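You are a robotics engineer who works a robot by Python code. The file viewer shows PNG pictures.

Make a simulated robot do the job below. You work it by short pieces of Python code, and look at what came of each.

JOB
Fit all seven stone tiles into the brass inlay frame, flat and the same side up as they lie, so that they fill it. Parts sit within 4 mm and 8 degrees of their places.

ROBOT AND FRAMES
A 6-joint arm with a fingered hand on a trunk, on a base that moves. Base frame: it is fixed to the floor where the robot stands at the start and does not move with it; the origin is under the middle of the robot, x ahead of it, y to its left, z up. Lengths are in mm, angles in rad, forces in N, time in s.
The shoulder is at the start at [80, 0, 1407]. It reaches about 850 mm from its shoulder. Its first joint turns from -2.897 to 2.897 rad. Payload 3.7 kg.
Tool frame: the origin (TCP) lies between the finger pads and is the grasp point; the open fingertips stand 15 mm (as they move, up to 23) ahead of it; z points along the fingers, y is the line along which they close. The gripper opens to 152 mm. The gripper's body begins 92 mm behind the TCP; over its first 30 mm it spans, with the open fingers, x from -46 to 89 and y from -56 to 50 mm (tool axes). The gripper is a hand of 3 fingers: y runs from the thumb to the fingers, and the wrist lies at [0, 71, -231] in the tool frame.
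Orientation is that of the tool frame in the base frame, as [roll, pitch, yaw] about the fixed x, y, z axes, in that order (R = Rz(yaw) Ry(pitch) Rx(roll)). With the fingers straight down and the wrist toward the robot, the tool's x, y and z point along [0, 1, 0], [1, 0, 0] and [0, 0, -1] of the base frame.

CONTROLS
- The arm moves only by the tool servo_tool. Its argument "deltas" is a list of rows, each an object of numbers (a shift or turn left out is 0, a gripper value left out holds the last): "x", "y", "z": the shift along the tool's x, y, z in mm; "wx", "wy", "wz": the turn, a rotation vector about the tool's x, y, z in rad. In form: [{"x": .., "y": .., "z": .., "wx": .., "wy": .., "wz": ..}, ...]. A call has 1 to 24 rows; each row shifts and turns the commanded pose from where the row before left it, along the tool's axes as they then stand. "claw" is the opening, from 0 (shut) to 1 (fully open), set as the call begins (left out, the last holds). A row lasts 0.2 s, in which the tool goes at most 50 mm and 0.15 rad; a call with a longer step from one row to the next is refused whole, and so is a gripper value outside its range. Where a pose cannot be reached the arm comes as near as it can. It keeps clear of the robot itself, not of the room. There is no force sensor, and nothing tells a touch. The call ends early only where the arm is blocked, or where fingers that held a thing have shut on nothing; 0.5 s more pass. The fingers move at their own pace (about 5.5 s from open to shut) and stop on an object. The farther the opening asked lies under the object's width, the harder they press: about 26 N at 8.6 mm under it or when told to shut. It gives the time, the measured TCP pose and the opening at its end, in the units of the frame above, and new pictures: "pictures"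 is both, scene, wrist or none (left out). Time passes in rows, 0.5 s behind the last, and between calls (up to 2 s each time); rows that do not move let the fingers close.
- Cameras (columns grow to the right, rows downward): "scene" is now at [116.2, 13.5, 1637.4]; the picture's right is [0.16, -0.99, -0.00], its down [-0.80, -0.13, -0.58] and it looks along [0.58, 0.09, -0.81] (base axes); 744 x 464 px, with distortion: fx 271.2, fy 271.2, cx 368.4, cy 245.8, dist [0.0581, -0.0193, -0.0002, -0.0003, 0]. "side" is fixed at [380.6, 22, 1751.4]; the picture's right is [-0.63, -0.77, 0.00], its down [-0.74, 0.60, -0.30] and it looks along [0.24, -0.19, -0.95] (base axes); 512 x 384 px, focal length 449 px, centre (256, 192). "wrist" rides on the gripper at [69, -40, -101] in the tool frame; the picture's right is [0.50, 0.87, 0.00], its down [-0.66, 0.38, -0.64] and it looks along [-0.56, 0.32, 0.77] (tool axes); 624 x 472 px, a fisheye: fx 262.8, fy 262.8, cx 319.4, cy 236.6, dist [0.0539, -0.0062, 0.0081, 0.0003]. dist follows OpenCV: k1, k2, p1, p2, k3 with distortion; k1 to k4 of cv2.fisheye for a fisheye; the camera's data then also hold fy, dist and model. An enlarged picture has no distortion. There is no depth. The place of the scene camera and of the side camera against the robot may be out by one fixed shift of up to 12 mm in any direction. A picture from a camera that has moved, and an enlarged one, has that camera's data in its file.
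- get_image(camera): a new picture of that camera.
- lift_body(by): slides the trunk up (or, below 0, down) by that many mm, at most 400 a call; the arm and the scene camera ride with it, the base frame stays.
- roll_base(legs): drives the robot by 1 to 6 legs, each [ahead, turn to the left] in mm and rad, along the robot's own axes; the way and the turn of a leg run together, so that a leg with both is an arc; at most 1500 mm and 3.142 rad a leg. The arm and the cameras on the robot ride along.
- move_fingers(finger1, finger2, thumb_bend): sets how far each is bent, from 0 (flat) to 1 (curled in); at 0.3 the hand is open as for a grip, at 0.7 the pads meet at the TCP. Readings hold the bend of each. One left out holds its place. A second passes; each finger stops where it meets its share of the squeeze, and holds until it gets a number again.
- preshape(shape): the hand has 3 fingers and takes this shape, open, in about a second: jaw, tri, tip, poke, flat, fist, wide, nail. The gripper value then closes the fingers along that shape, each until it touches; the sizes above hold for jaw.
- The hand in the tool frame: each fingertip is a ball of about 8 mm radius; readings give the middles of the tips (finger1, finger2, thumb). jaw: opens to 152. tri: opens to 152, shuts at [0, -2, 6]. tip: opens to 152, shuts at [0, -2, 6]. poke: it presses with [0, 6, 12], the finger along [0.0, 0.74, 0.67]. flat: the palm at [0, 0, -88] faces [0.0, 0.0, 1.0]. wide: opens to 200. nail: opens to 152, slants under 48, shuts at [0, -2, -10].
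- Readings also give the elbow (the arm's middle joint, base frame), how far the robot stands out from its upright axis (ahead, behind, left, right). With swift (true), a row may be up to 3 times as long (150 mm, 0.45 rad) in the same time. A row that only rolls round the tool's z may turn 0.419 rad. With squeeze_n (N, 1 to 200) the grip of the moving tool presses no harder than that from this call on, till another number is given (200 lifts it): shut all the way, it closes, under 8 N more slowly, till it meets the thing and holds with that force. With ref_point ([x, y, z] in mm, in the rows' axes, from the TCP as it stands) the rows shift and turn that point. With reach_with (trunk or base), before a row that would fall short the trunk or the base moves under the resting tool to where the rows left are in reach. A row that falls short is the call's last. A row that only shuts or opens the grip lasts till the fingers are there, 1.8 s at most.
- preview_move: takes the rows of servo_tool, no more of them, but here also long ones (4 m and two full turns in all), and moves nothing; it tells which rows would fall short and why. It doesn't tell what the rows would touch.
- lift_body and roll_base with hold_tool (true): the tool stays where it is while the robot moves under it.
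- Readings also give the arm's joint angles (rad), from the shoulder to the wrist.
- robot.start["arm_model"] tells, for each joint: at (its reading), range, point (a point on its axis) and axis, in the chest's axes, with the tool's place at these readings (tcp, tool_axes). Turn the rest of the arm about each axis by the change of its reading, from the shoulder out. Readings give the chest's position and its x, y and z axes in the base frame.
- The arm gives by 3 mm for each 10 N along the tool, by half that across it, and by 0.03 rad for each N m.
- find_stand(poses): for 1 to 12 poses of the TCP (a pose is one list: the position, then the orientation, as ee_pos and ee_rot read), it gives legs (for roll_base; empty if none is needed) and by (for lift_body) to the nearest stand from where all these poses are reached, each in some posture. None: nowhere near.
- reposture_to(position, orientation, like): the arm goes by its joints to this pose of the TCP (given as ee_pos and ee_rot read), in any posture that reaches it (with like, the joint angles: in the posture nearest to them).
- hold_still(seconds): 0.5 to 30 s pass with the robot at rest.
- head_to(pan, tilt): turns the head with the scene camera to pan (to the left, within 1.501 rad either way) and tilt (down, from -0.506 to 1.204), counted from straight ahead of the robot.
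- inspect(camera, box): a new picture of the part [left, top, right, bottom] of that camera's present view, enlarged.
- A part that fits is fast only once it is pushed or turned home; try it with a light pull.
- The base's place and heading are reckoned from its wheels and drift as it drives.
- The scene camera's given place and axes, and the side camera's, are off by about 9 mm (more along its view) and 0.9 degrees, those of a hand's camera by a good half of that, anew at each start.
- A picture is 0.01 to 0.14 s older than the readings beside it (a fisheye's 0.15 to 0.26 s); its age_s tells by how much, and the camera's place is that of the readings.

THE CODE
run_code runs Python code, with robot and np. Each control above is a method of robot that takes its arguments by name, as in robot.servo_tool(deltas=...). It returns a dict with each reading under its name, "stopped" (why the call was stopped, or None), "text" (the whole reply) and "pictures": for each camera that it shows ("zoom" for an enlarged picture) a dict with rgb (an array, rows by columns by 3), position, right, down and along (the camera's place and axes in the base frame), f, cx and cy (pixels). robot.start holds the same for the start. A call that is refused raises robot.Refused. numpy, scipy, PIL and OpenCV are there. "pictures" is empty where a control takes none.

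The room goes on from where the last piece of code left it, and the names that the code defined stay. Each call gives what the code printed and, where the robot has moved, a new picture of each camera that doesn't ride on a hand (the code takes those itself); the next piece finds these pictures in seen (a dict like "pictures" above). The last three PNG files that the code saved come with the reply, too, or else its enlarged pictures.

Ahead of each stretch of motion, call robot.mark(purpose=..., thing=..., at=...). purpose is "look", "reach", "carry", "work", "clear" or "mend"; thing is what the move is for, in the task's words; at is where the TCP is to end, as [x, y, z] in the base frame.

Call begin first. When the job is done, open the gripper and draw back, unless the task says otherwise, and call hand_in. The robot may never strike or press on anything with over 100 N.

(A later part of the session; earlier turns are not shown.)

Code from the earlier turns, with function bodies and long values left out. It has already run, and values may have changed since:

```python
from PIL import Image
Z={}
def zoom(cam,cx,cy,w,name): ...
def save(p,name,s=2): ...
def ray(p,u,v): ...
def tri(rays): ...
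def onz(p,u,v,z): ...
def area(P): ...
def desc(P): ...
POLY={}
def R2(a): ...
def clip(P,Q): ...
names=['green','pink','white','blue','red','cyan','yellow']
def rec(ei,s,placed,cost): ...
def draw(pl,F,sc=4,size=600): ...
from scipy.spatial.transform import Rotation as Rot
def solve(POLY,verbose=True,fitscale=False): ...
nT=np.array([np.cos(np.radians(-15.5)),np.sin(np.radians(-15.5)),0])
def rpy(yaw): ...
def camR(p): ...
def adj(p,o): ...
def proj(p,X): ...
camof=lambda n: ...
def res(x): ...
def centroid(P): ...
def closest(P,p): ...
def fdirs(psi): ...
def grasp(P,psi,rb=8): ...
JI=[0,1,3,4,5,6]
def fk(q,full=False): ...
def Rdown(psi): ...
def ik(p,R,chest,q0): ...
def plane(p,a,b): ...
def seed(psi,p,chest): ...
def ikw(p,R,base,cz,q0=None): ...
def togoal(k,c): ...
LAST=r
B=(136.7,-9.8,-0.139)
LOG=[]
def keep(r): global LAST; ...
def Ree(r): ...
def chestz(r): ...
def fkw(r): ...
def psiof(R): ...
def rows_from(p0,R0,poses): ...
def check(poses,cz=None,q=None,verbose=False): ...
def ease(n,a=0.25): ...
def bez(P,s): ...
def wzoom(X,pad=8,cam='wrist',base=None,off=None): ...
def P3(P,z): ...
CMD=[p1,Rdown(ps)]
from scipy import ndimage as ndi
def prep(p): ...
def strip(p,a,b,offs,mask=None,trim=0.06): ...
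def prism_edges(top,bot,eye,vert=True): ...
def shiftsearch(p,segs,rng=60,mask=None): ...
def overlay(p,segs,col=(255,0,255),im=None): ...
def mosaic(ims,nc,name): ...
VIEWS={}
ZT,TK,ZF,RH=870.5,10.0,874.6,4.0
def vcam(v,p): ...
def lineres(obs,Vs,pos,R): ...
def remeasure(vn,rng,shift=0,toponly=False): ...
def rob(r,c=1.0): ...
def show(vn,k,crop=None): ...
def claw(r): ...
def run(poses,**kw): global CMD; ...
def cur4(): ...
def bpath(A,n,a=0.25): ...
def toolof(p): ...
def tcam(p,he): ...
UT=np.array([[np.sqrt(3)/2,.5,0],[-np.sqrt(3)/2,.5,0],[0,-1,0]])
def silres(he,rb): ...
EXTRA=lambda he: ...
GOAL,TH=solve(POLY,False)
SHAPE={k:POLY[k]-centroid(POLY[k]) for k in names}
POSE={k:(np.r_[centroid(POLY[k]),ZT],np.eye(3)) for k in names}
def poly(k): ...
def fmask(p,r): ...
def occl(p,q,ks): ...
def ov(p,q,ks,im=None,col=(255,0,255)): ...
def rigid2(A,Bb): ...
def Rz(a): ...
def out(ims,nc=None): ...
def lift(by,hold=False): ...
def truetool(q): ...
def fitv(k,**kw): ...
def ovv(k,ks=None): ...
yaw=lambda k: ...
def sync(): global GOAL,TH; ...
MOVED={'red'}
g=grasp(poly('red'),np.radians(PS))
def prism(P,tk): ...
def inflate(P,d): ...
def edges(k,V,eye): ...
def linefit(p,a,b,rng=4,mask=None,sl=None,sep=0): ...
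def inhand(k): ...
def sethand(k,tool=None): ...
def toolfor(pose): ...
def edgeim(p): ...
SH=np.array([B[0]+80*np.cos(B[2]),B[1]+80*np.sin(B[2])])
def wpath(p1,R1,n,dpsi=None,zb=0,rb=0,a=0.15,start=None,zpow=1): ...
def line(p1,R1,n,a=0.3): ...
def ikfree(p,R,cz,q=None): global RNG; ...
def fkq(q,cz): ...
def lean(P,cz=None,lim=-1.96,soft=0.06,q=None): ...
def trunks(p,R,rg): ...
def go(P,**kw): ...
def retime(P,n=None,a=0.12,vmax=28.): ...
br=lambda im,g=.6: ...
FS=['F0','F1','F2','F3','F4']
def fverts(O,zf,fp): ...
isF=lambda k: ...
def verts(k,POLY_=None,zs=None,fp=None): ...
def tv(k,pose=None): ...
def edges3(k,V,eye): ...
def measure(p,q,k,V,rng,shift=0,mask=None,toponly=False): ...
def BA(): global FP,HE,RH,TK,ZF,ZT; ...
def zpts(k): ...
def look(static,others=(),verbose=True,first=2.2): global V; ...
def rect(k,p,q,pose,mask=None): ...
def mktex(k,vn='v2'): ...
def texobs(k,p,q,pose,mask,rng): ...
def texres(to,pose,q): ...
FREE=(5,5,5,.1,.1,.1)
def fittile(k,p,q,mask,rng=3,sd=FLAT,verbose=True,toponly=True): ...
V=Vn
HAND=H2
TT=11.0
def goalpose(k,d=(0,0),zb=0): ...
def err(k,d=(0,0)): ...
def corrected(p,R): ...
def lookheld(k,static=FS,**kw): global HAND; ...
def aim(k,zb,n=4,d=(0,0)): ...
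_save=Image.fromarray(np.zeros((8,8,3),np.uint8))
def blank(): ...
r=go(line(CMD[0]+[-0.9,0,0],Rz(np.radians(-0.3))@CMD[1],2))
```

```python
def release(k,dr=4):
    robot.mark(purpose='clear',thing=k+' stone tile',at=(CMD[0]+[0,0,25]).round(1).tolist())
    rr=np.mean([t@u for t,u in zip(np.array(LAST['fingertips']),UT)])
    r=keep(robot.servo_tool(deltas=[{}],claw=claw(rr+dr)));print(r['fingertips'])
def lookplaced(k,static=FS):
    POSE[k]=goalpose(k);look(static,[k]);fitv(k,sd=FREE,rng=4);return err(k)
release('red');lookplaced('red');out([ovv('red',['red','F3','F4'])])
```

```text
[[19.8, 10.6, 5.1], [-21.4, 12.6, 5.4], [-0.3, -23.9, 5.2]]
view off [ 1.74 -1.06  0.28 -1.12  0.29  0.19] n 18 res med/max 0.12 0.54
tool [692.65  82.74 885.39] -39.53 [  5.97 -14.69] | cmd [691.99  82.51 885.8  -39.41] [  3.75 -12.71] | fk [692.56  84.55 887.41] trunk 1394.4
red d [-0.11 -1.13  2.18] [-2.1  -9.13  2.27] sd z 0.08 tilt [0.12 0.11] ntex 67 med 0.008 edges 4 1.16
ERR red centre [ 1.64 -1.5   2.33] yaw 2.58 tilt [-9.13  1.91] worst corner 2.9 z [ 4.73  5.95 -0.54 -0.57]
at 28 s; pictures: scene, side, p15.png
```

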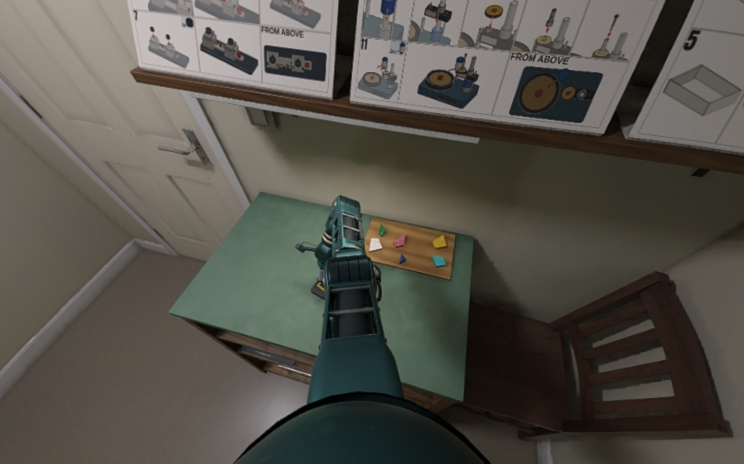

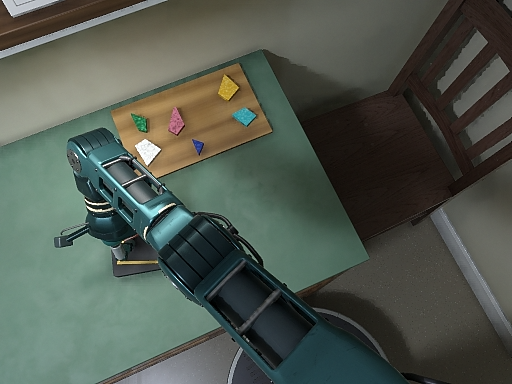

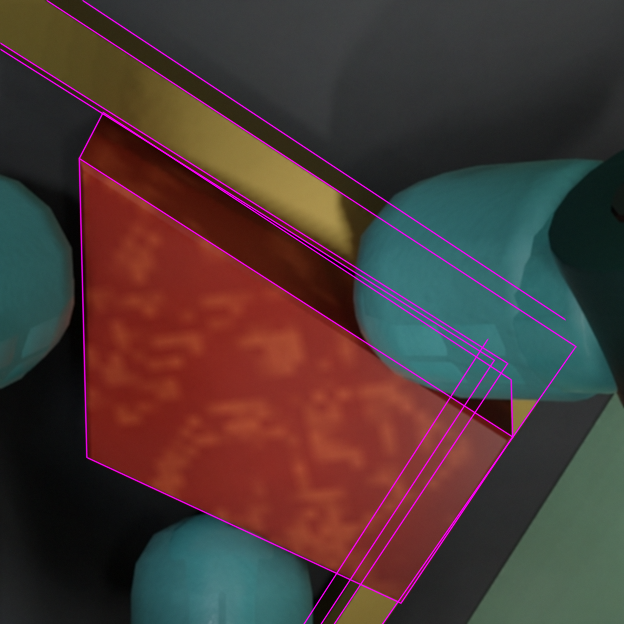

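```python
np.set_printoptions(precision=2)
for n,v in [(n,VIEWS[n]) for n in('v5','v6','v7')]+[('now',V)]:
    qm=np.array(v['r']['joint angles']);q,e=ikw(*v['cmd'],B,chestz(v['r']),qm);print(n,(qm-q)[JI]*1e3,e.round(2))
for l in LOG[-6:]:print(l['t'],l['joint angles'],l['ee_pos'],l['ee_rot'],l['bend'],l['finger_gap'])
p,R=V['tool'];print(np.array(LAST['fingertips'])@R.T+p);print(tv('red')[:8]);print([round(closest(POLY['frame'],x[:2])[0],2) for x in tv('red')[4:8]])
p=zoom('side',151,240,88,'tmp');out([np.dstack([edgeim(Z['sF']),edgeim(p),edgeim(p)])])
```

```text
v5 [ 0.5   0.86  5.07  4.09 -7.22  1.52] 0.0
v6 [-0.78 -3.9  14.58  6.78 -7.83  7.68] 0.0
v7 [ 0.58  4.69 -7.98  4.79  1.78  3.88] 0.0
now [-2.98 -2.53 11.94  4.1  -4.84  6.73] 0.0
17.9 [0.045, 0.953, 0.0, 0.531, -0.489, -0.951, -2.323] [811.3, -175.9, 934.6] [3.139, 0.003, -2.394] [0.63, 0.63, 0.63] 27.6
23.2 [-0.253, 0.805, 0.0, 0.695, 0.543, -1.957, 0.922] [687.5, 86.1, 896.7] [-3.139, -0.004, 0.851] [0.63, 0.63, 0.62] 28.4
24.7 [-0.251, 0.867, 0.0, 0.531, 0.503, -1.883, 0.84] [692.3, 82.7, 887.6] [3.137, 0.003, 0.882] [0.63, 0.63, 0.62] 28.6
25.8 [-0.257, 0.885, 0.0, 0.487, 0.49, -1.861, 0.826] [692.7, 82.6, 887.3] [3.13, 0.007, 0.89] [0.63, 0.63, 0.62] 29.3
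26.7 [-0.257, 0.864, 0.0, 0.531, 0.497, -1.873, 0.841] [693.5, 82.9, 885.9] [3.128, 0.004, 0.881] [0.63, 0.64, 0.62] 29.3
27.8 [-0.257, 0.864, 0.0, 0.529, 0.497, -1.873, 0.841] [691.5, 83.8, 885.1] [3.13, 0.005, 0.881] [0.63, 0.62, 0.61] 34.2
[[713.46  91.19 880.29]
 [688.78  58.14 880.32]
 [674.06  97.64 879.86]]
[[706.72  55.55 881.55]
 [718.45  75.67 882.76]
 [684.66 106.19 876.28]
 [678.11  75.77 876.25]
 [708.25  55.23 872.12]
 [719.98  75.35 873.34]
 [686.18 105.87 866.85]
 [679.63  75.46 866.82]]
[np.float64(2.19), np.float64(1.15), np.float64(-1.19), np.float64(-27.58)]
at 28 s; pictures: p16.png
```

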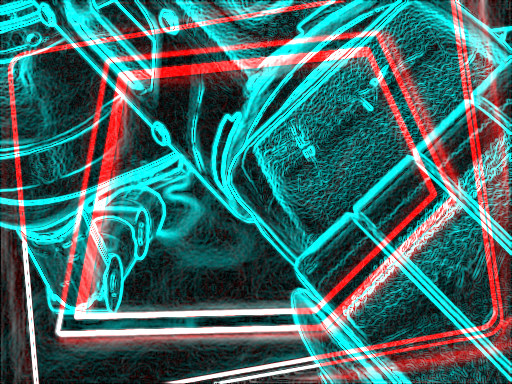

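```python
robot.mark(purpose='mend',thing='red stone tile',at=(CMD[0]+[-2,1.5,1]).round(1).tolist())
r=keep(robot.servo_tool(deltas=[{},{},{}],claw=0.0,squeeze_n=5));print(r['fingertips'])
look(FS,['red']);fitv('red',sd=FREE,rng=4);err('red');HAND=inhand('red')
def walls(k,pose=None):
    n=len(SHAPE[k]);return [round(float(closest(POLY['frame'],x[:2])[0]),2) for x in tv(k,pose)[n:2*n]]
print(walls('red'),HAND[0]);out([ovv('red',['red'])])
```

```text
[[17.1, 9.5, 4.5], [-15.5, 9.3, 5.1], [-0.2, -17.6, 5.6]]
view off [-0.03  0.38 -0.2  -0.52  0.15  0.95] n 18 res med/max 0.09 0.46
tool [692.22  83.12 887.37] -39.48 [  4.65 -12.95] | cmd [691.99  82.51 885.8  -39.41] [  3.75 -12.71] | fk [693.3   84.35 889.62] trunk 1394.4
red d [ 0.16  1.21 -2.78] [ 2.2   8.92 -2.54] sd z 0.22 tilt [0.24 0.2 ] ntex 36 med 0.022 edges 4 0.76
ERR red centre [ 0.09  0.09 -0.6 ] yaw -0.28 tilt [-0.21 -0.08] worst corner 0.27 z [-0.6  -0.53 -0.6  -0.67]
[-0.29, -0.07, 0.05, -27.05] [ 0.85  5.13 10.68]
at 29 s; pictures: scene, side, p17.png
```

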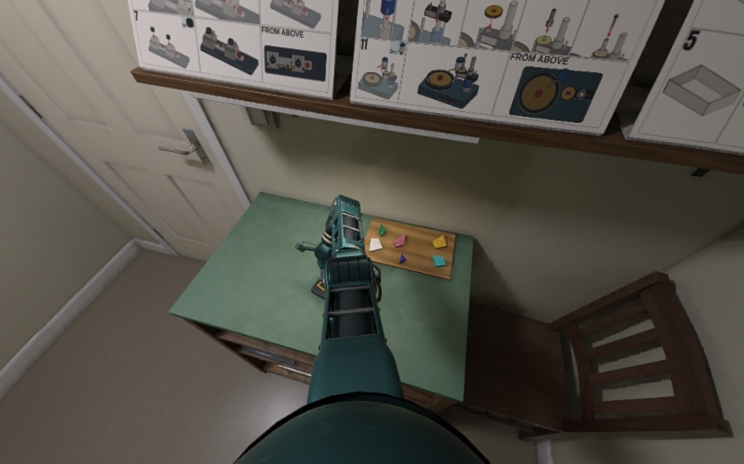

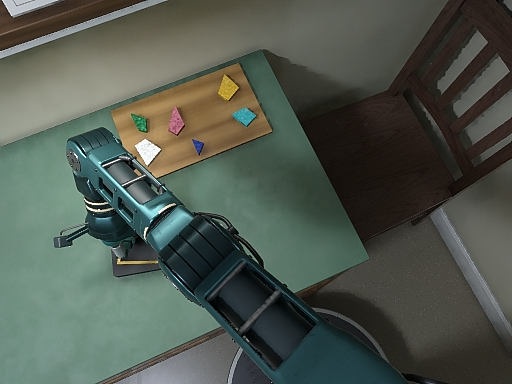

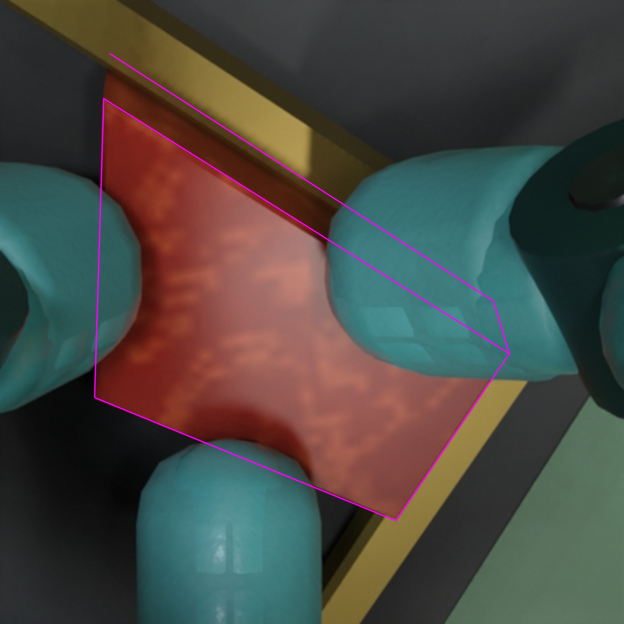

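```python
TT=10.4;POSE['red']=(np.r_[POSE['red'][0][:2],ZF-RH+TT],Rz(yaw('red')));PLACED=['red']
def plan(k,pss,dz=6.5):
    for ps in pss:
        g=grasp(poly(k),np.radians(ps),7);U=fdirs(np.radians(ps))
        cl=[round(float(min(closest(poly(o),g['c']+(g['r']+5)*u)[0] for o in names if o!=k))) for u in U]
        pp=np.r_[g['c'],ZT+dz];rot=TH[k]-yaw(k);pq=np.r_[R2(rot)@(g['c']-POSE[k][0][:2])+centroid(GOAL[k]),ZF+17]
        nb=[round(float(min(closest(poly(o),pq[:2]+g['r']*u)[0] for o in PLACED)),1) for u in fdirs(np.radians(ps)+rot)]
        wr=np.linalg.norm((pp+Rdown(np.radians(ps))@[0,71,-231])[:2]-SH)
        print(k,ps,'r',g['r'].round(1),g['dev'].round(),g['edges'],g['marg'].round(1),'com',g['com'].round(1),'clear',cl,'wristR',wr.round(1),'trunk<=',(pp[2]+231+np.sqrt(max(0,601**2-wr**2))).round(),'place',pq,round(ps+np.degrees(rot)),'nb',nb)
    return pq,Rdown(np.radians(ps)+rot)
pq,Rq=plan('pink',[105,108,114,111]);trunks(pq,Rq,range(1290,1420,30))
plan('cyan',[135,145,150,140]);plan('green',[145,155,150]);plan('yellow',[112,120,116]);plan('blue',[130,140,135]);plan('white',[120,130,125]);
```

```text
pink 105 r 24.1 [ 34.  -4. -27.] [2, 0, 3] [ 6.1 13.6 17.7] com 2.8 clear [21, 39, 59] wristR 596.3 trunk<= 1182.0 place [633.24  34.41 888.29] 251 nb [66.4, 83.5, 42.2]
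pink 108 r 24.1 [ 31.  -7. -30.] [2, 0, 3] [ 8.3 13.7 19.9] com 3.9 clear [21, 39, 62] wristR 593.8 trunk<= 1199.0 place [632.93  35.66 888.29] 254 nb [64.4, 83.5, 42.8]
pink 114 r 24.2 [ 25. -13. -36.] [2, 0, 3] [12.7 13.7 24.4] com 5.9 clear [21, 39, 67] wristR 589.1 trunk<= 1225.0 place [632.29  38.18 888.29] 260 nb [60.2, 83.5, 44.3]
pink 111 r 24.1 [ 28. -10. -33.] [2, 0, 3] [10.5 13.7 22.1] com 5.0 clear [21, 39, 64] wristR 591.4 trunk<= 1213.0 place [632.61  36.92 888.29] 257 nb [62.3, 83.5, 43.5]
1290 [-0.11  0.41  1.79  0.74 -1.93  2.14] 0.0 elbow z 992
1320 [-0.11  0.38  1.73  0.72 -1.86  2.07] 0.0 elbow z 1016
1350 [-0.11  0.35  1.66  0.7  -1.78  2.  ] 0.0 elbow z 1041
1380 [-0.11  0.32  1.57  0.69 -1.7   1.93] 0.0 elbow z 1068
1410 [-0.11  0.31  1.48  0.68 -1.61  1.86] 0.0 elbow z 1096
cyan 135 r 26.2 [ -5.  26. -21.] [1, 0, 2] [14.2 12.2 -1.3] com 7.0 clear [83, 50, 36] wristR 521.8 trunk<= 1404.0 place [664.03  22.88 888.29] 110 nb [64.0, 25.9, 66.9]
cyan 145 r 26.2 [-15.  16.  -7.] [1, 0, 2] [ 8.  17.3 -4. ] com 6.4 clear [83, 55, 32] wristR 518.0 trunk<= 1411.0 place [662.81  21.51 888.29] 120 nb [69.7, 27.9, 65.0]
cyan 150 r 26.3 [-20.  11.  -0.] [1, 0, 2] [ 5.2 20.1 -5.1] com 6.8 clear [83, 58, 31] wristR 516.8 trunk<= 1413.0 place [662.07  21.05 888.29] 125 nb [72.3, 29.0, 63.8]
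cyan 140 r 26.2 [-10.  21. -14.] [1, 0, 2] [11.  14.6 -2.8] com 6.4 clear [83, 53, 34] wristR 519.7 trunk<= 1408.0 place [663.47  22.11 888.29] 115 nb [66.9, 26.8, 66.0]
green 145 r 20.3 [ 34.  -6. -26.] [2, 0, 3] [12.6 10.4 13.8] com 4.5 clear [31, 40, 66] wristR 609.0 trunk<= 1106.0 place [673.71 103.7  888.29] 252 nb [-6.4, 28.7, 16.1]
green 155 r 20.4 [ 24. -16. -36.] [2, 0, 3] [12.5 10.4 15.9] com 6.3 clear [37, 39, 70] wristR 606.6 trunk<= 1106.0 place [672.75 107.09 888.29] 262 nb [-6.3, 28.7, 21.8]
green 150 r 20.2 [ 29. -11. -31.] [2, 0, 3] [15.5 10.4 16.9] com 5.7 clear [34, 40, 68] wristR 607.6 trunk<= 1106.0 place [673.23 105.4  888.29] 257 nb [-6.4, 28.7, 18.9]
yellow 112 r 27.0 [ 22. -15. -16.] [1, 3, 2] [12.9 10.3 22.9] com 8.1 clear [27, 75, 78] wristR 614.4 trunk<= 1106.0 place [638.97  77.4  888.29] 60 nb [56.5, 11.9, 57.6]
yellow 120 r 27.4 [ 14. -23. -24.] [1, 3, 2] [17.7  8.3 20.6] com 9.6 clear [29, 73, 83] wristR 609.2 trunk<= 1106.0 place [639.42  75.49 888.29] 68 nb [58.3, 11.4, 56.0]
yellow 116 r 27.1 [ 18. -19. -20.] [1, 3, 2] [15.3  9.3 23.3] com 9.1 clear [28, 74, 80] wristR 611.7 trunk<= 1106.0 place [639.19  76.45 888.29] 64 nb [57.4, 11.6, 56.7]
blue 130 r 15.7 [22.  5. -8.] [0, 2, 1] [14.4 18.5  9.9] com 4.0 clear [74, 42, 46] wristR 503.2 trunk<= 1435.0 place [650.58 109.27 888.29] 61 nb [45.7, 19.2, 38.2]
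blue 140 r 15.7 [ 12.  -5. -18.] [0, 2, 1] [11.  19.8 13.3] com 3.7 clear [73, 45, 42] wristR 496.6 trunk<= 1445.0 place [650.74 108.29 888.29] 71 nb [46.9, 19.8, 35.1]
blue 135 r 15.6 [ 17.   0. -13.] [0, 2, 1] [12.7 19.4 11.6] com 3.9 clear [74, 44, 44] wristR 499.6 trunk<= 1440.0 place [650.66 108.78 888.29] 66 nb [46.3, 19.5, 36.7]
white 120 r 27.1 [ 16.  24. -13.] [1, 0, 2] [19.5 16.  17.1] com 9.9 clear [76, 56, 25] wristR 567.1 trunk<= 1305.0 place [673.62  57.99 888.29] 89 nb [28.1, -6.5, 40.2]
white 130 r 26.9 [  6.  14. -23.] [1, 0, 2] [20.7 19.3 12. ] com 8.9 clear [69, 59, 19] wristR 557.5 trunk<= 1331.0 place [673.82  56.2  888.29] 99 nb [31.5, -6.5, 38.2]
white 125 r 26.9 [ 11.  19. -18.] [1, 0, 2] [22.7 17.7 14.5] com 9.6 clear [72, 58, 22] wristR 562.2 trunk<= 1319.0 place [673.72  57.09 888.29] 94 nb [29.7, -6.5, 39.2]
at 29 s; pictures: none, as the robot has not moved
```

```python
def tohover(k,ps,trunk,dpsi,zh=24,zb=20,rb=0,margin=5,tilt=None,dry=False,up=14,still=0):
    global g
    g=grasp(poly(k),np.radians(ps),7);d=trunk-chestz(LAST);R=Rdown(np.radians(ps))
    if tilt is not None:R=Rot.from_rotvec(tilt).as_matrix()@R
    st=[CMD[0]+[0,0,up],CMD[1]];P=lean([(CMD[0]+[0,0,up*.45],CMD[1]),tuple(st)]+wpath(np.r_[g['c'],ZT+6+zh-d],R,70,dpsi=dpsi,zb=zb,rb=rb,a=.01,start=st,zpow=.7),lim=-1.98,soft=.04)
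    c0=list(CMD);CMD[:]=P[1];Q=retime(P[2:]);CMD[:]=c0;P=[tuple(c0)]*still+P[:2]+Q
    print(len(P),check(P)[:3],'lean',max(round(np.degrees(np.arccos(-R[2,2]))) for p,R in P),'z',[round(p[2]) for p,R in P[::2]],'max n',max(p@nT for p,R in P).round())
    if dry:return
    robot.mark(purpose='reach',thing=k+' stone tile',at=np.r_[g['c'],ZT+6].round(1).tolist())
    go(P,claw=claw(g['r']+margin))
    if abs(d)>1:lift(d)
tohover('pink',109,1200,150,zb=0,rb=15,dry=True)
```

```text
24 (np.float64(0.0), np.float64(0.027), 1191) lean 14 z [892, 901, 910, 926, 943, 962, 984, 1012, 1038, 1060, 1081, 1092] max n 835.0
at 29 s; pictures: none, as the robot has not moved
```

```python
release('red',5)
tohover('pink',109,1200,150,zb=0,rb=15)
def lookfree(k,static):
    global g
    look(static,[k]);fitv(k,rng=5);p,R=V['tool'];g=grasp(poly(k),psiof(R),7);tips=np.array(LAST['fingertips'])@R.T+p
    print('grasp',g['c'],g['r'].round(1),g['dev'].round(),'tip gaps',[round(float(closest(poly(k),t[:2])[0]),1) for t in tips],'tip z over top',tips[:,2]-ZT,LAST['joint angles'])
lookfree('pink',['green','white','yellow','blue']);VIEWS['v8']=V;out([V['full']['rgb'],ovv('pink')])
```

```text
[[19.9, 10.8, 4.8], [-20.5, 11.2, 5.3], [0.0, -21.7, 6.2]]
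24 (np.float64(0.0), np.float64(0.027), 1191) lean 14 z [892, 901, 910, 926, 943, 962, 984, 1012, 1038, 1060, 1081, 1092] max n 835.0
STOPPED stopped in row 24: the arm was blocked; the commanded pose is now the measured one
t: 36.1
ee_pos: [822.2, -126.0, 1075.0]
ee_rot: [3.134, -0.038, -2.854]
finger_gap: 42.5
shape: jaw
bend: [0.59, 0.59, 0.58]
fingertips: [[26.0, 15.6, 6.5], [-25.4, 13.2, 5.9], [0.0, -28.2, 6.0]]
joint angles: [-0.08, 1.194, 0.0, 0.539, -0.656, -1.508, -1.963]
elbow: [545.3, -40.8, 1301.1]
joints allow a turn about the tool's z of: [0.0, -0.873]
trunk travel left (down, up): [-752.0, 88.0]
robot x, y, heading: [136.8, -9.6, -0.139]
stands out: [752.0, 268.0, 304.0, 304.0]
chest position: [140.7, -10.5, 1391.5]
chest axes: [[0.9902, -0.1394, -0.0024], [0.1394, 0.9902, -0.0004], [0.0025, 0.0, 1.0]]
head pan, tilt: [0.157, 0.948]
stopped in row 24: the arm was blocked; the commanded pose is now the measured one
Traceback (most recent call last):
  File "code50", line 3, in <module>
    tohover('pink',109,1200,150,zb=0,rb=15)
    ~~~~~~~^^^^^^^^^^^^^^^^^^^^^^^^^^^^^^^^
  File "code49", line 11, in tohover
    go(P,claw=claw(g['r']+margin))
    ~~^^^^^^^^^^^^^^^^^^^^^^^^^^^^
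  File "code36", line 13, in go
    r=run(Pp,**kw)
  File "code21", line 9, in run
    if r['stopped']: print(r['text']);raise RuntimeError('stopped')
                                      ^^^^^^^^^^^^^^^^^^^^^^^^^^^^^
RuntimeError: stopped
at 36 s; pictures: scene, side
```

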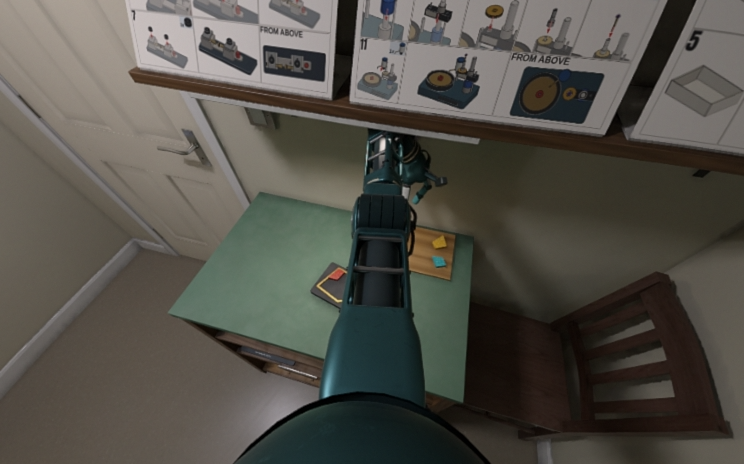

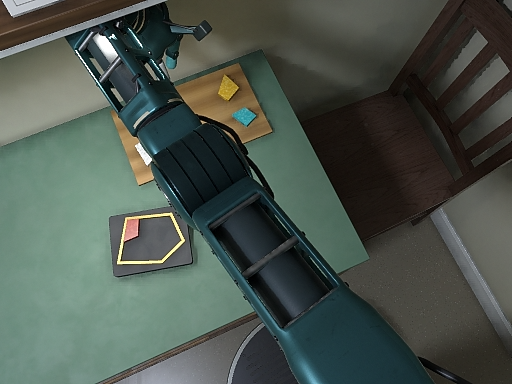

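```python
robot.mark(purpose='mend',thing='pink stone tile',at=[822,-126,900])
CMD=[np.array(LAST['ee_pos']),Ree(LAST)]
r=lift(-175);print(r['text'])
_check=check
def check(poses,cz=None,q=None,verbose=False):
    for p,R in poses:
        w_=p+R@[0,71,-231];assert w_[2]<1235 or w_@nT<640,('shelf',w_)
    return _check(poses,cz,q,verbose)
_lift=lift
def lift(by,hold=False):
    w_=CMD[0]+CMD[1]@[0,71,-231];assert hold or by<0 or w_[2]+by<1235 or w_@nT<640
    assert hold or CMD[0][2]+by>886
    return _lift(by,hold)
def lookfree(k,static):
    global g
    look(static,[k]);fitv(k,rng=5);p,R=V['tool'];g=grasp(poly(k),psiof(R),7);tips=np.array(LAST['fingertips'])@R.T+p
    print('grasp',g['c'],g['r'].round(1),g['dev'].round(),'tip gaps',[round(float(closest(poly(k),t[:2])[0]),1) for t in tips],'tip z over top',tips[:,2]-ZT,LAST['joint angles'])
lookfree('pink',['green','white','yellow','blue']);VIEWS['v8']=V;out([V['full']['rgb'],ovv('pink')])
save(zoom('scene',400,145,460,'tmp'),'shelf.png',1)
```

```text
t: 38.7
ee_pos: [819.8, -124.1, 902.9]
ee_rot: [3.136, -0.03, -2.855]
finger_gap: 42.5
shape: jaw
bend: [0.59, 0.59, 0.58]
fingertips: [[26.0, 15.6, 6.5], [-25.4, 13.2, 5.9], [0.0, -28.2, 6.0]]
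joint angles: [-0.082, 1.19, 0.0, 0.56, -0.656, -1.517, -1.969]
elbow: [545.5, -39.3, 1122.5]
trunk travel left (down, up): [-577.0, 263.0]
robot x, y, heading: [136.5, -9.5, -0.139]
stands out: [749.0, 268.0, 304.0, 304.0]
chest position: [136.0, -10.3, 1215.8]
chest axes: [[0.9903, -0.1387, 0.0002], [0.1387, 0.9903, 0.0], [-0.0002, 0.0, 1.0]]
head pan, tilt: [0.159, 0.948]
view off [-0.73  1.31  1.5  -1.49  1.06  0.5 ] n 23 res med/max 0.17 0.66
tool [ 821.33 -123.59  903.04] 106.51 [-29.48  -1.62] | cmd [ 822.2  -126.    900.    106.46] [-38.58  -3.49] | fk [ 821.65 -123.14  904.52] trunk 1217.4
pink d [0.19 0.82 0.  ] [-0.   -0.   -0.45] sd z 0.01 tilt [0.01 0.01] ntex 65 med 0.007 edges 4 0.5
grasp [ 830.2  -126.76] 24.1 [ 32.  -6. -29.] tip gaps [19.7, 6.8, 9.5] tip z over top [28.68 27.79 28.13] [-0.082, 1.19, 0.0, 0.56, -0.656, -1.517, -1.969]
at 39 s; pictures: scene, side, p18.png, shelf.png
```

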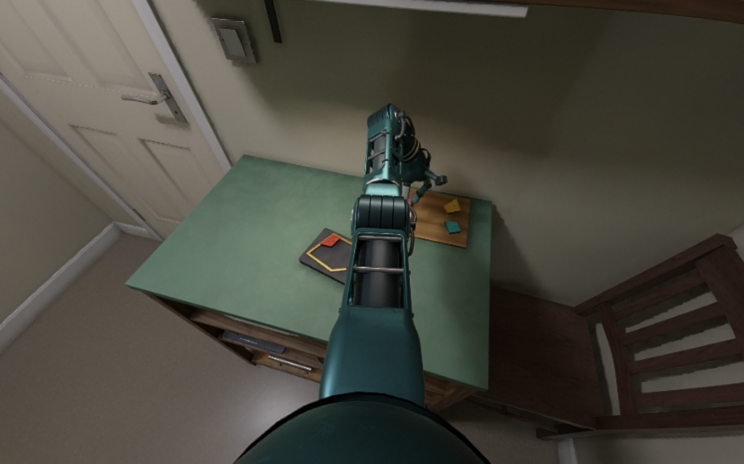

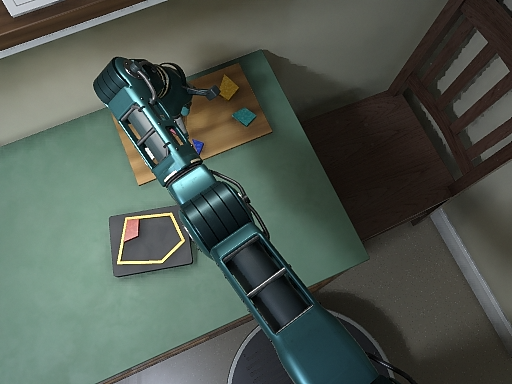

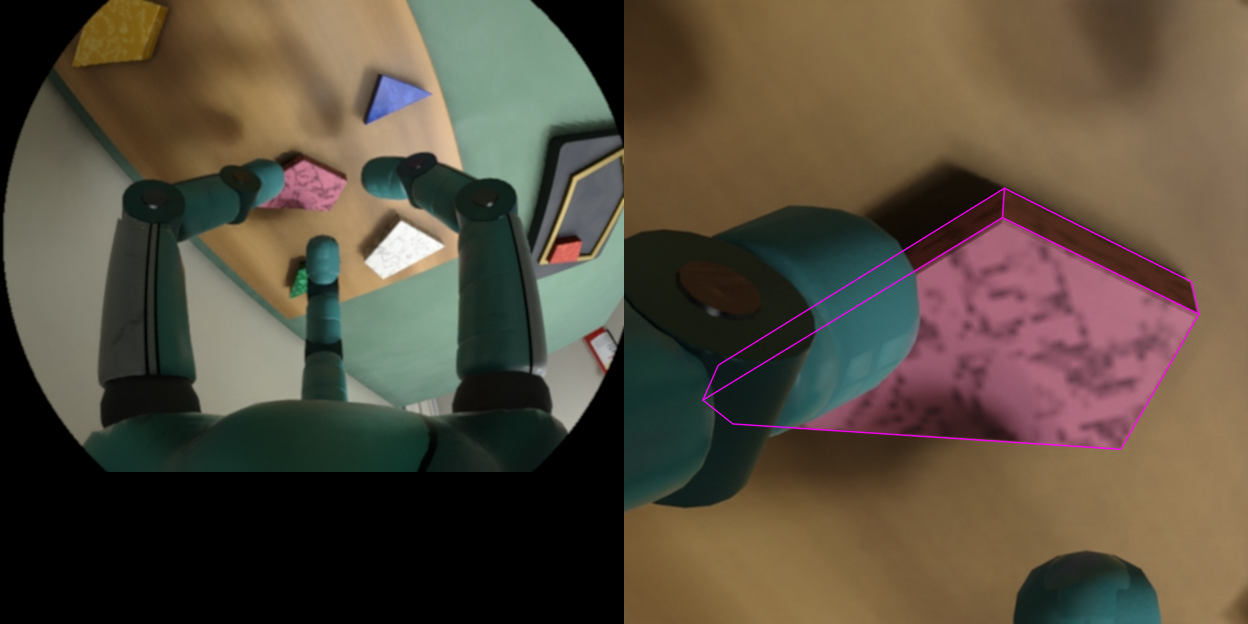

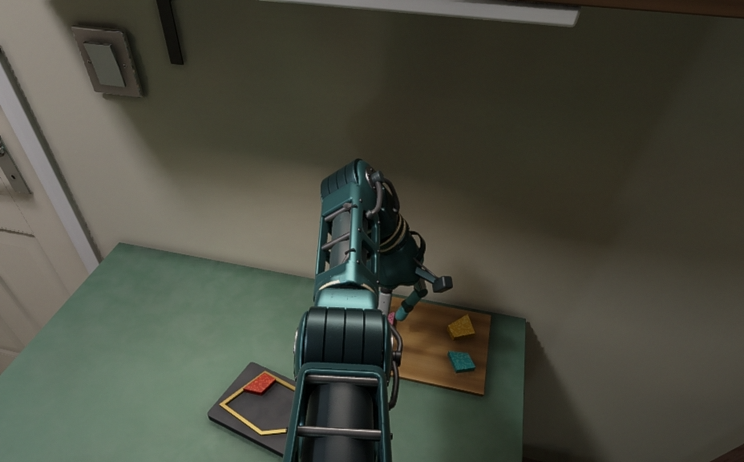

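```python
MOVED.add('pink');VIEWS['v5']['obs']=[o for o in VIEWS['v5']['obs'] if o['k']!='pink']
CMD=[V['tool'][0]+[.3,-.3,-.3],V['tool'][1].copy()]
def descend(k,ps,dz,tilt=None,n=7):
    global g
    g=grasp(poly(k),np.radians(ps),7);R=Rdown(np.radians(ps))
    if tilt is not None:R=Rot.from_rotvec(tilt).as_matrix()@R
    p1,R1=corrected(np.r_[g['c'],ZT+dz],R);p0=CMD[0];P=line(p1,R1,n);mid=np.r_[p1[:2],p0[2]*.75+p1[2]*.25]
    robot.mark(purpose='reach',thing=k+' stone tile',at=p1.round(1).tolist())
    go([(bez([p0,mid,mid,p1],s),R) for s,(_,R) in zip(ease(n,.3),P)])
descend('pink',109,6.3);lookfree('pink',['green','white','yellow','blue']);VIEWS['v9']=V;out([ovv('pink')])
```

```text
view off [-0.99 -0.05 -0.59 -1.01 -0.17 -1.23] n 24 res med/max 0.18 0.75
tool [ 831.02 -127.75  875.94] 108.9 [-0.65 -0.71] | cmd [ 831.29 -127.78  874.72  109.  ] [-0. -0.] | fk [ 831.17 -127.19  875.41] trunk 1217.4
pink d [0.05 0.02 0.  ] [ 0.   -0.    0.04] sd z 0.01 tilt [0.01 0.01] ntex 97 med 0.007 edges 5 0.66
grasp [ 830.99 -127.43] 24.1 [ 29.  -8. -32.] tip gaps [12.3, 11.4, 10.8] tip z over top [0.73 1.29 1.23] [-0.073, 1.208, 0.0, 0.408, -0.654, -1.36, -1.909]
at 40 s; pictures: scene, side, p19.png
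```

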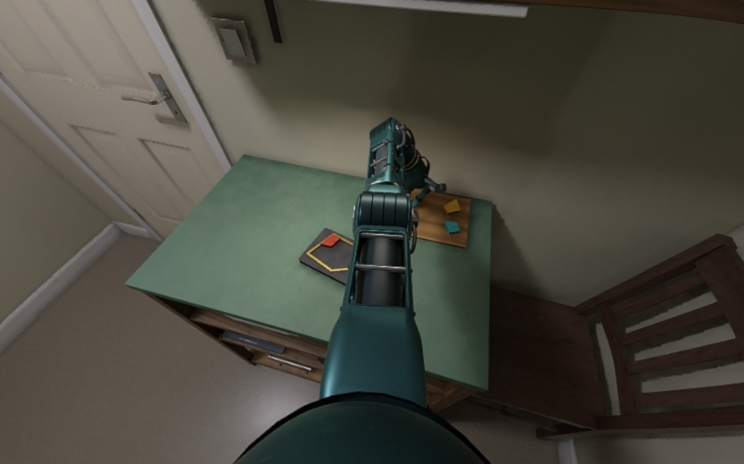

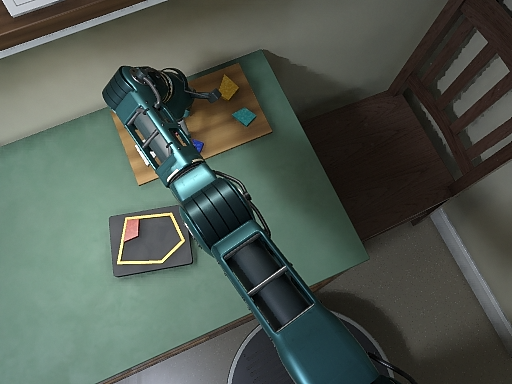

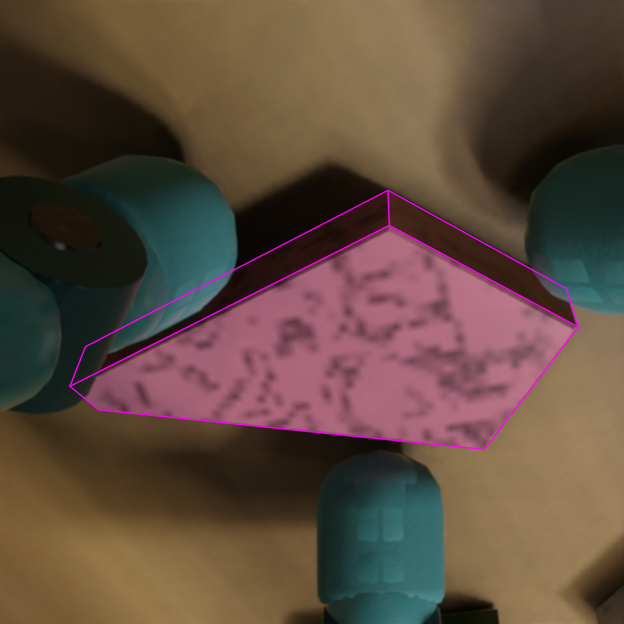

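```python
def grip(k,static,sq=5):
    global HAND
    r=keep(robot.servo_tool(deltas=[{},{}],claw=0.0,squeeze_n=sq));print(r['fingertips'],r['finger_gap'],r['t']);MOVED.add(k)
    look(static,[k],verbose=False);fitv(k,sd=FREE,rng=4);HAND=inhand(k);print('in hand',HAND[0],np.degrees(HAND[1][:2,2]))
    pg,Rg=toolfor(goalpose(k));robot.mark(purpose='carry',thing=k+' stone tile',at=pg.round(1).tolist())
def held(k):
    global HAND
    sethand(k,CMD);look([],[k],verbose=False);sethand(k);fitv(k,sd=FREE,rng=4);HAND=inhand(k);print('in hand',HAND[0],np.degrees(HAND[1][:2,2]),LAST['fingertips'])
grip('pink',['green','white','yellow','blue']);a=ovv('pink')
assert HAND[0][2]<8.5
go(line(CMD[0]+[0,0,12],CMD[1],3));held('pink');out([a,ovv('pink')])
```

```text
[[19.7, 10.5, 5.3], [-20.6, 12.3, 4.8], [-0.2, -22.6, 6.3]] 31.0 41.8
pink d [0.73 0.41 0.45] [-1.2   1.3   0.78] sd z 0.06 tilt [0.1  0.09] ntex 72 med 0.005 edges 4 0.46
in hand [-6.12 -1.77  4.85] [-1.53  0.7 ]
pink d [-0.07  0.03 -0.08] [-0.03 -0.56  0.03] sd z 0.06 tilt [0.1  0.09] ntex 72 med 0.005 edges 4 0.3
in hand [-6.06 -1.72  4.92] [-1.01  0.91] [[19.7, 10.5, 5.3], [-20.6, 12.3, 4.8], [-0.2, -22.6, 6.3]]
at 43 s; pictures: scene, side, p20.png
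```

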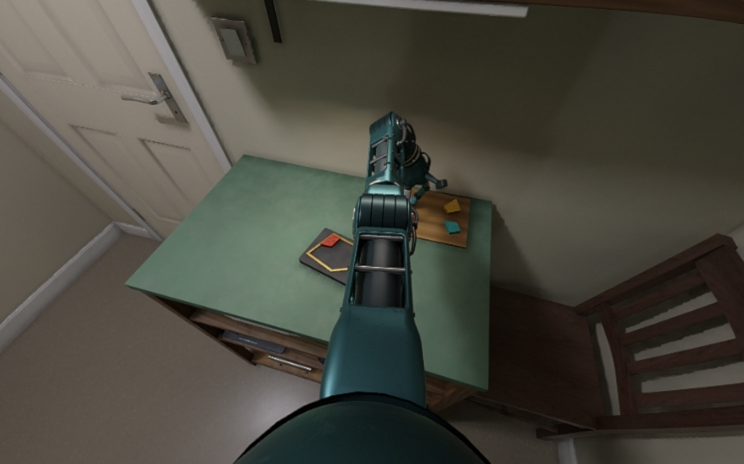

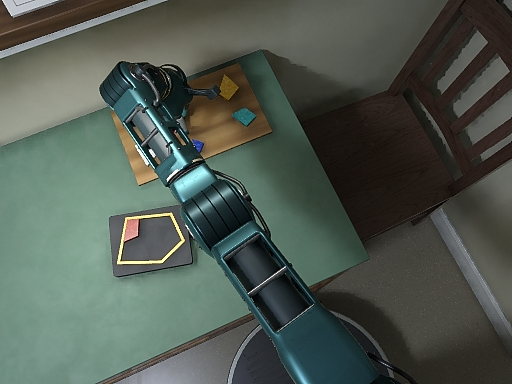

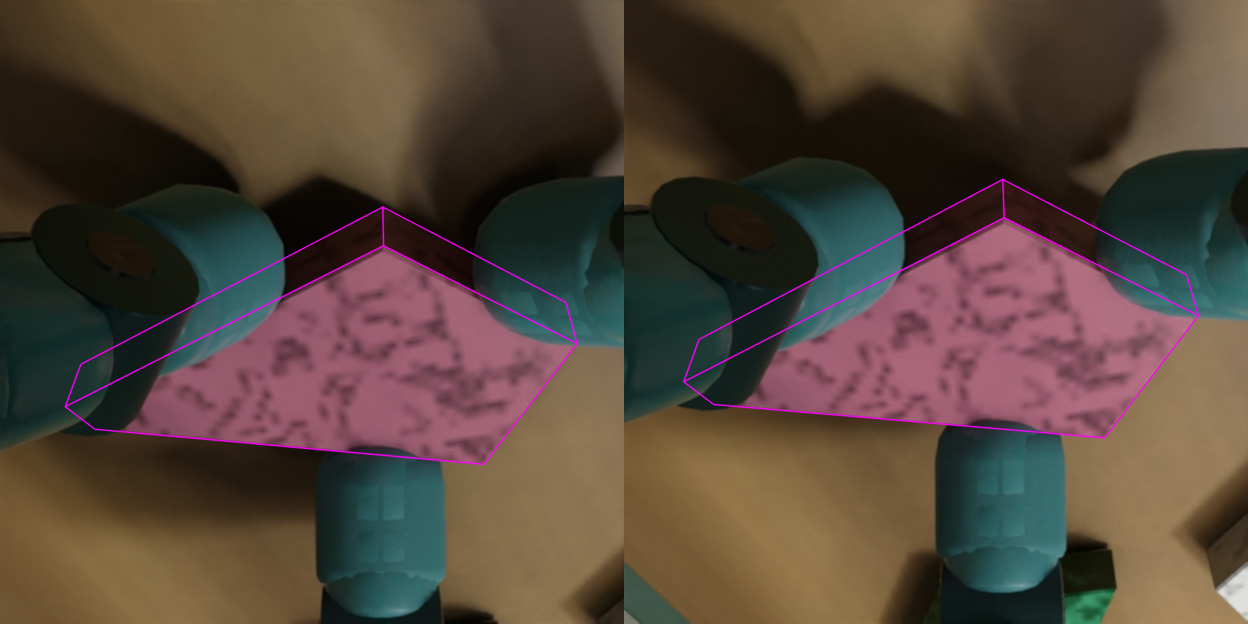

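```python
def carry(k,dl,dpsi,zh=14,zb=16,rb=11,dry=False,d=(0,0),zpow=1):
    pg,Rg=toolfor(goalpose(k,d,zh));c0=list(CMD);CMD[0]=CMD[0]+[0,0,dl];cz=chestz(LAST)+dl
    try: P=retime(lean(wpath(pg,Rg,80,dpsi=dpsi,zb=zb,rb=rb,a=0.01,zpow=zpow),cz=cz,lim=-1.98,soft=.04))
    finally: CMD[:]=c0
    low=[round(min(tv(k,(p+R@HAND[0],R@HAND[1]))[:,2].min(),(np.array(LAST['fingertips'])@R.T+p)[:,2].min()-10)) for p,R in P]
    c=check(P,cz=cz);print(len(P),c,'lean',max(round(np.degrees(np.arccos(-R[2,2]))) for p,R in P),'low',low,'n',[round(p@nT) for p,R in P[::2]])
    if dry:return
    assert c[0]<.1 and c[1]>.015
    if dl: lift(dl)
    go(P)
carry('pink',105,-213,zb=5,rb=75,dry=True)
carry('pink',105,-213,zb=0,rb=40,dry=True)
```

```text
31 (np.float64(5.85), np.float64(0.026), 1020, array([-0.12,  0.39,  0.  ,  1.73,  0.7 , -1.86,  2.12])) lean 28 low [975, 974, 972, 969, 966, 963, 959, 956, 952, 948, 940, 931, 925, 920, 917, 913, 909, 906, 904, 902, 901, 901, 902, 901, 899, 896, 890, 884, 881, 880, 879] n [835, 829, 814, 794, 771, 764, 796, 807, 805, 792, 766, 728, 678, 626, 606, 601]
31 (np.float64(0.0), np.float64(0.027), 1020, array([-0.12,  0.39,  0.  ,  1.73,  0.7 , -1.86,  2.12])) lean 36 low [975, 973, 970, 966, 962, 958, 954, 947, 941, 935, 930, 926, 923, 920, 918, 914, 910, 907, 904, 902, 901, 901, 901, 901, 899, 896, 891, 885, 881, 880, 879] n [834, 820, 795, 769, 788, 805, 814, 814, 806, 788, 760, 721, 674, 626, 603, 601]
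at 43 s; pictures: none, as the robot has not moved
```

```python
def check(poses,cz=None,q=None,verbose=False):
    for p,R in poses:
        w_=p+R@[0,71,-231];assert w_[2]<1262 or w_@nT<640,('shelf',w_)
    return _check(poses,cz,q,verbose)
def lift(by,hold=False):
    w_=CMD[0]+CMD[1]@[0,71,-231];assert hold or by<0 or w_[2]+by<1262 or w_@nT<640
    assert hold or CMD[0][2]+by>886
    return _lift(by,hold)
def tpath(st,en,dpsi,cz,zb=0,rb=0,zpow=1,zfast=1,n=60,lim=-1.97,q=None):
    # TCP runs on a line (bowed outward by rb); the hand leans only as much as the wrist needs
    (p0,R0),(p1,R1)=st,en;ps0,ps1=psiof(R0),psiof(R1);d=(ps1-ps0+np.pi)%(2*np.pi)-np.pi;d+=2*np.pi*round((np.radians(dpsi)-d)/(2*np.pi))
    t0,t1=[Rot.from_matrix(Rdown(ps).T@R).as_rotvec() for ps,R in((ps0,R0),(ps1,R1))];q=np.array(LAST['joint angles']) if q is None else q;o=[];need=[];a=0
    for s in np.linspace(0,1,n+1)[1:]:
        b=max(0,4*s*(1-s));p=p0+(p1-p0)*s;u=np.r_[p[:2]-SH,0];u/=np.linalg.norm(u);p=p+u*rb*b;p[2]=p0[2]+(p1[2]-p0[2])*((1-(1-s)**zfast) if zfast>0 else s**-zfast)+zb*b**zpow
        R=Rdown(ps0+d*s)@Rot.from_rotvec(t0+(t1-t0)*s).as_matrix();ax=np.cross([0,0,-1],u);o.append((p,R,ax))
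        for it in range(12):
            q,e=ikfree(p,Rot.from_rotvec(ax*a).as_matrix()@R,cz,q);v=lim-q[5]
            if (v<0 and a==0) or abs(v)<.003:break
            a=float(np.clip(a+v*1.6,0,1))
        need.append(a)
    need=np.array(need);sm=ndi.gaussian_filter1d(ndi.maximum_filter1d(need,7),2.5);sm=need+np.maximum(sm-need,0)*np.minimum(1,np.minimum(np.arange(n)+1,np.arange(n)[::-1])/6)
    return [(p,Rot.from_rotvec(ax*a).as_matrix()@R) for (p,R,ax),a in zip(o,sm)]
def spath(st,en,dpsi,cz,zb=0,zpow=1,zfast=1,s0=0,s1=1,Db=0,n=80):
    (p0,R0),(p1,R1)=st,en;ps0,ps1=psiof(R0),psiof(R1);d=(ps1-ps0+np.pi)%(2*np.pi)-np.pi;d+=2*np.pi*round((np.radians(dpsi)-d)/(2*np.pi))
    t0,t1=[Rot.from_matrix(Rdown(ps).T@R).as_rotvec() for ps,R in((ps0,R0),(ps1,R1))]
    def sph(p,R): w_=p+R@[0,71,-231];v=w_-np.r_[SH,cz];u=p[:2]-SH;return np.array([np.linalg.norm(v),np.arctan2(u[1],u[0]),w_[2]])
    c0,c1=sph(p0,R0),sph(p1,R1);o=[]
    for s in np.linspace(0,1,n+1)[1:]:
        b=max(0,4*s*(1-s));x=np.clip((s-s0)/(s1-s0),0,1);x=x**2 if s0>0 else (1-(1-x)**2 if s1<1 else x)
        D=c0[0]+(c1[0]-c0[0])*x+Db*b;az=c0[1]+(c1[1]-c0[1])*s;z=c0[2]+(c1[2]-c0[2])*((1-(1-s)**zfast) if zfast>0 else s**-zfast)+zb*b**zpow
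        R=Rdown(ps0+d*s)@Rot.from_rotvec(t0+(t1-t0)*s).as_matrix();w_=R@[0,71,-231];u=np.array([np.cos(az),np.sin(az)]);al=w_[:2]@u
        rr=np.sqrt(D*D-(z-cz)**2-(w_[:2]@w_[:2]-al*al))-al;o.append((np.r_[SH+rr*u,z-w_[2]],R))
    return o
def report(P,cz,k=None):
    low=[round(min(tv(k,(p+R@HAND[0],R@HAND[1]))[:,2].min() if k else 1e4,(np.array(LAST['fingertips'])@R.T+p)[:,2].min()-10)) for p,R in P]
    c=check(P,cz=cz);print(len(P),c,'lean',max(round(np.degrees(np.arccos(-R[2,2]))) for p,R in P),'low',low[::2]+low[-1:],'radius',[round(np.linalg.norm(p[:2]-SH)) for p,R in P[::2]]);return c
def carry(k,dl,dpsi,zh=15,dry=False,d=(0,0),**kw):
    pg,Rg=toolfor(goalpose(k,d,zh));c0=list(CMD);CMD[0]=CMD[0]+[0,0,dl];cz=chestz(LAST)+dl
    try: P=retime(lean(spath(CMD,(pg,Rg),dpsi,cz,**kw),cz=cz,lim=-1.98,soft=.04))
    finally: CMD[:]=c0
    c=report(P,cz,k)
    if dry:return
    assert c[0]<.1 and c[1]>.015
    if dl: lift(dl)
    go(P)
carry('pink',140,-213,zb=12,zfast=3,s0=.5,Db=3,dry=True)
```

```text
29 (np.float64(0.0), np.float64(0.027), 1050, array([-0.12,  0.36,  0.  ,  1.65,  0.68, -1.77,  2.05])) lean 12 low [1008, 994, 972, 953, 936, 917, 903, 895, 887, 883, 884, 887, 884, 881, 880, 880] radius [623, 608, 582, 556, 537, 542, 544, 542, 544, 539, 520, 485, 452, 431, 422]
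at 43 s; pictures: none, as the robot has not moved
```

```python
carry('pink',140,-213,zh=15,zb=22,zpow=.7,zfast=3,s0=.5,Db=3)
lookheld('pink',first=3.5);VIEWS['v10']=V;print(HAND[0],LAST['joint angles'])
out([V['full']['rgb'],ovv('pink',['pink','F0','F1','F2'])])
```

```text
29 (np.float64(0.0), np.float64(0.027), 1050, array([-0.12,  0.36,  0.  ,  1.65,  0.68, -1.77,  2.05])) lean 13 low [1009, 998, 979, 961, 945, 925, 912, 904, 896, 892, 893, 895, 890, 884, 880, 880] radius [623, 609, 583, 558, 542, 549, 552, 550, 551, 546, 528, 492, 455, 432, 422]
view off [ 0.7  -0.5  -1.98  0.84 -0.64  1.82] n 14 res med/max 0.24 1.02
tool [633.82  35.68 897.2 ] -105.28 [-20.85  -9.49] | cmd [ 633.73   36.28  896.59 -105.42] [-21.2  -10.59] | fk [633.48  36.61 898.22] trunk 1357.4
pink d [0.23 0.06 0.07] [-0.78  0.59  0.05] sd z 0.06 tilt [0.08 0.11] ntex 74 med 0.006 edges 4 0.77
ERR pink centre [ 0.2  -0.67 15.69] yaw 0.19 tilt [0.57 0.71] worst corner 0.75 z [15.47 16.06 15.9  15.48 15.39]
[-5.86 -1.84  4.85] [-0.117, 0.356, 0.0, 1.655, 0.681, -1.775, 2.046]
at 52 s; pictures: scene, side, p21.png
```

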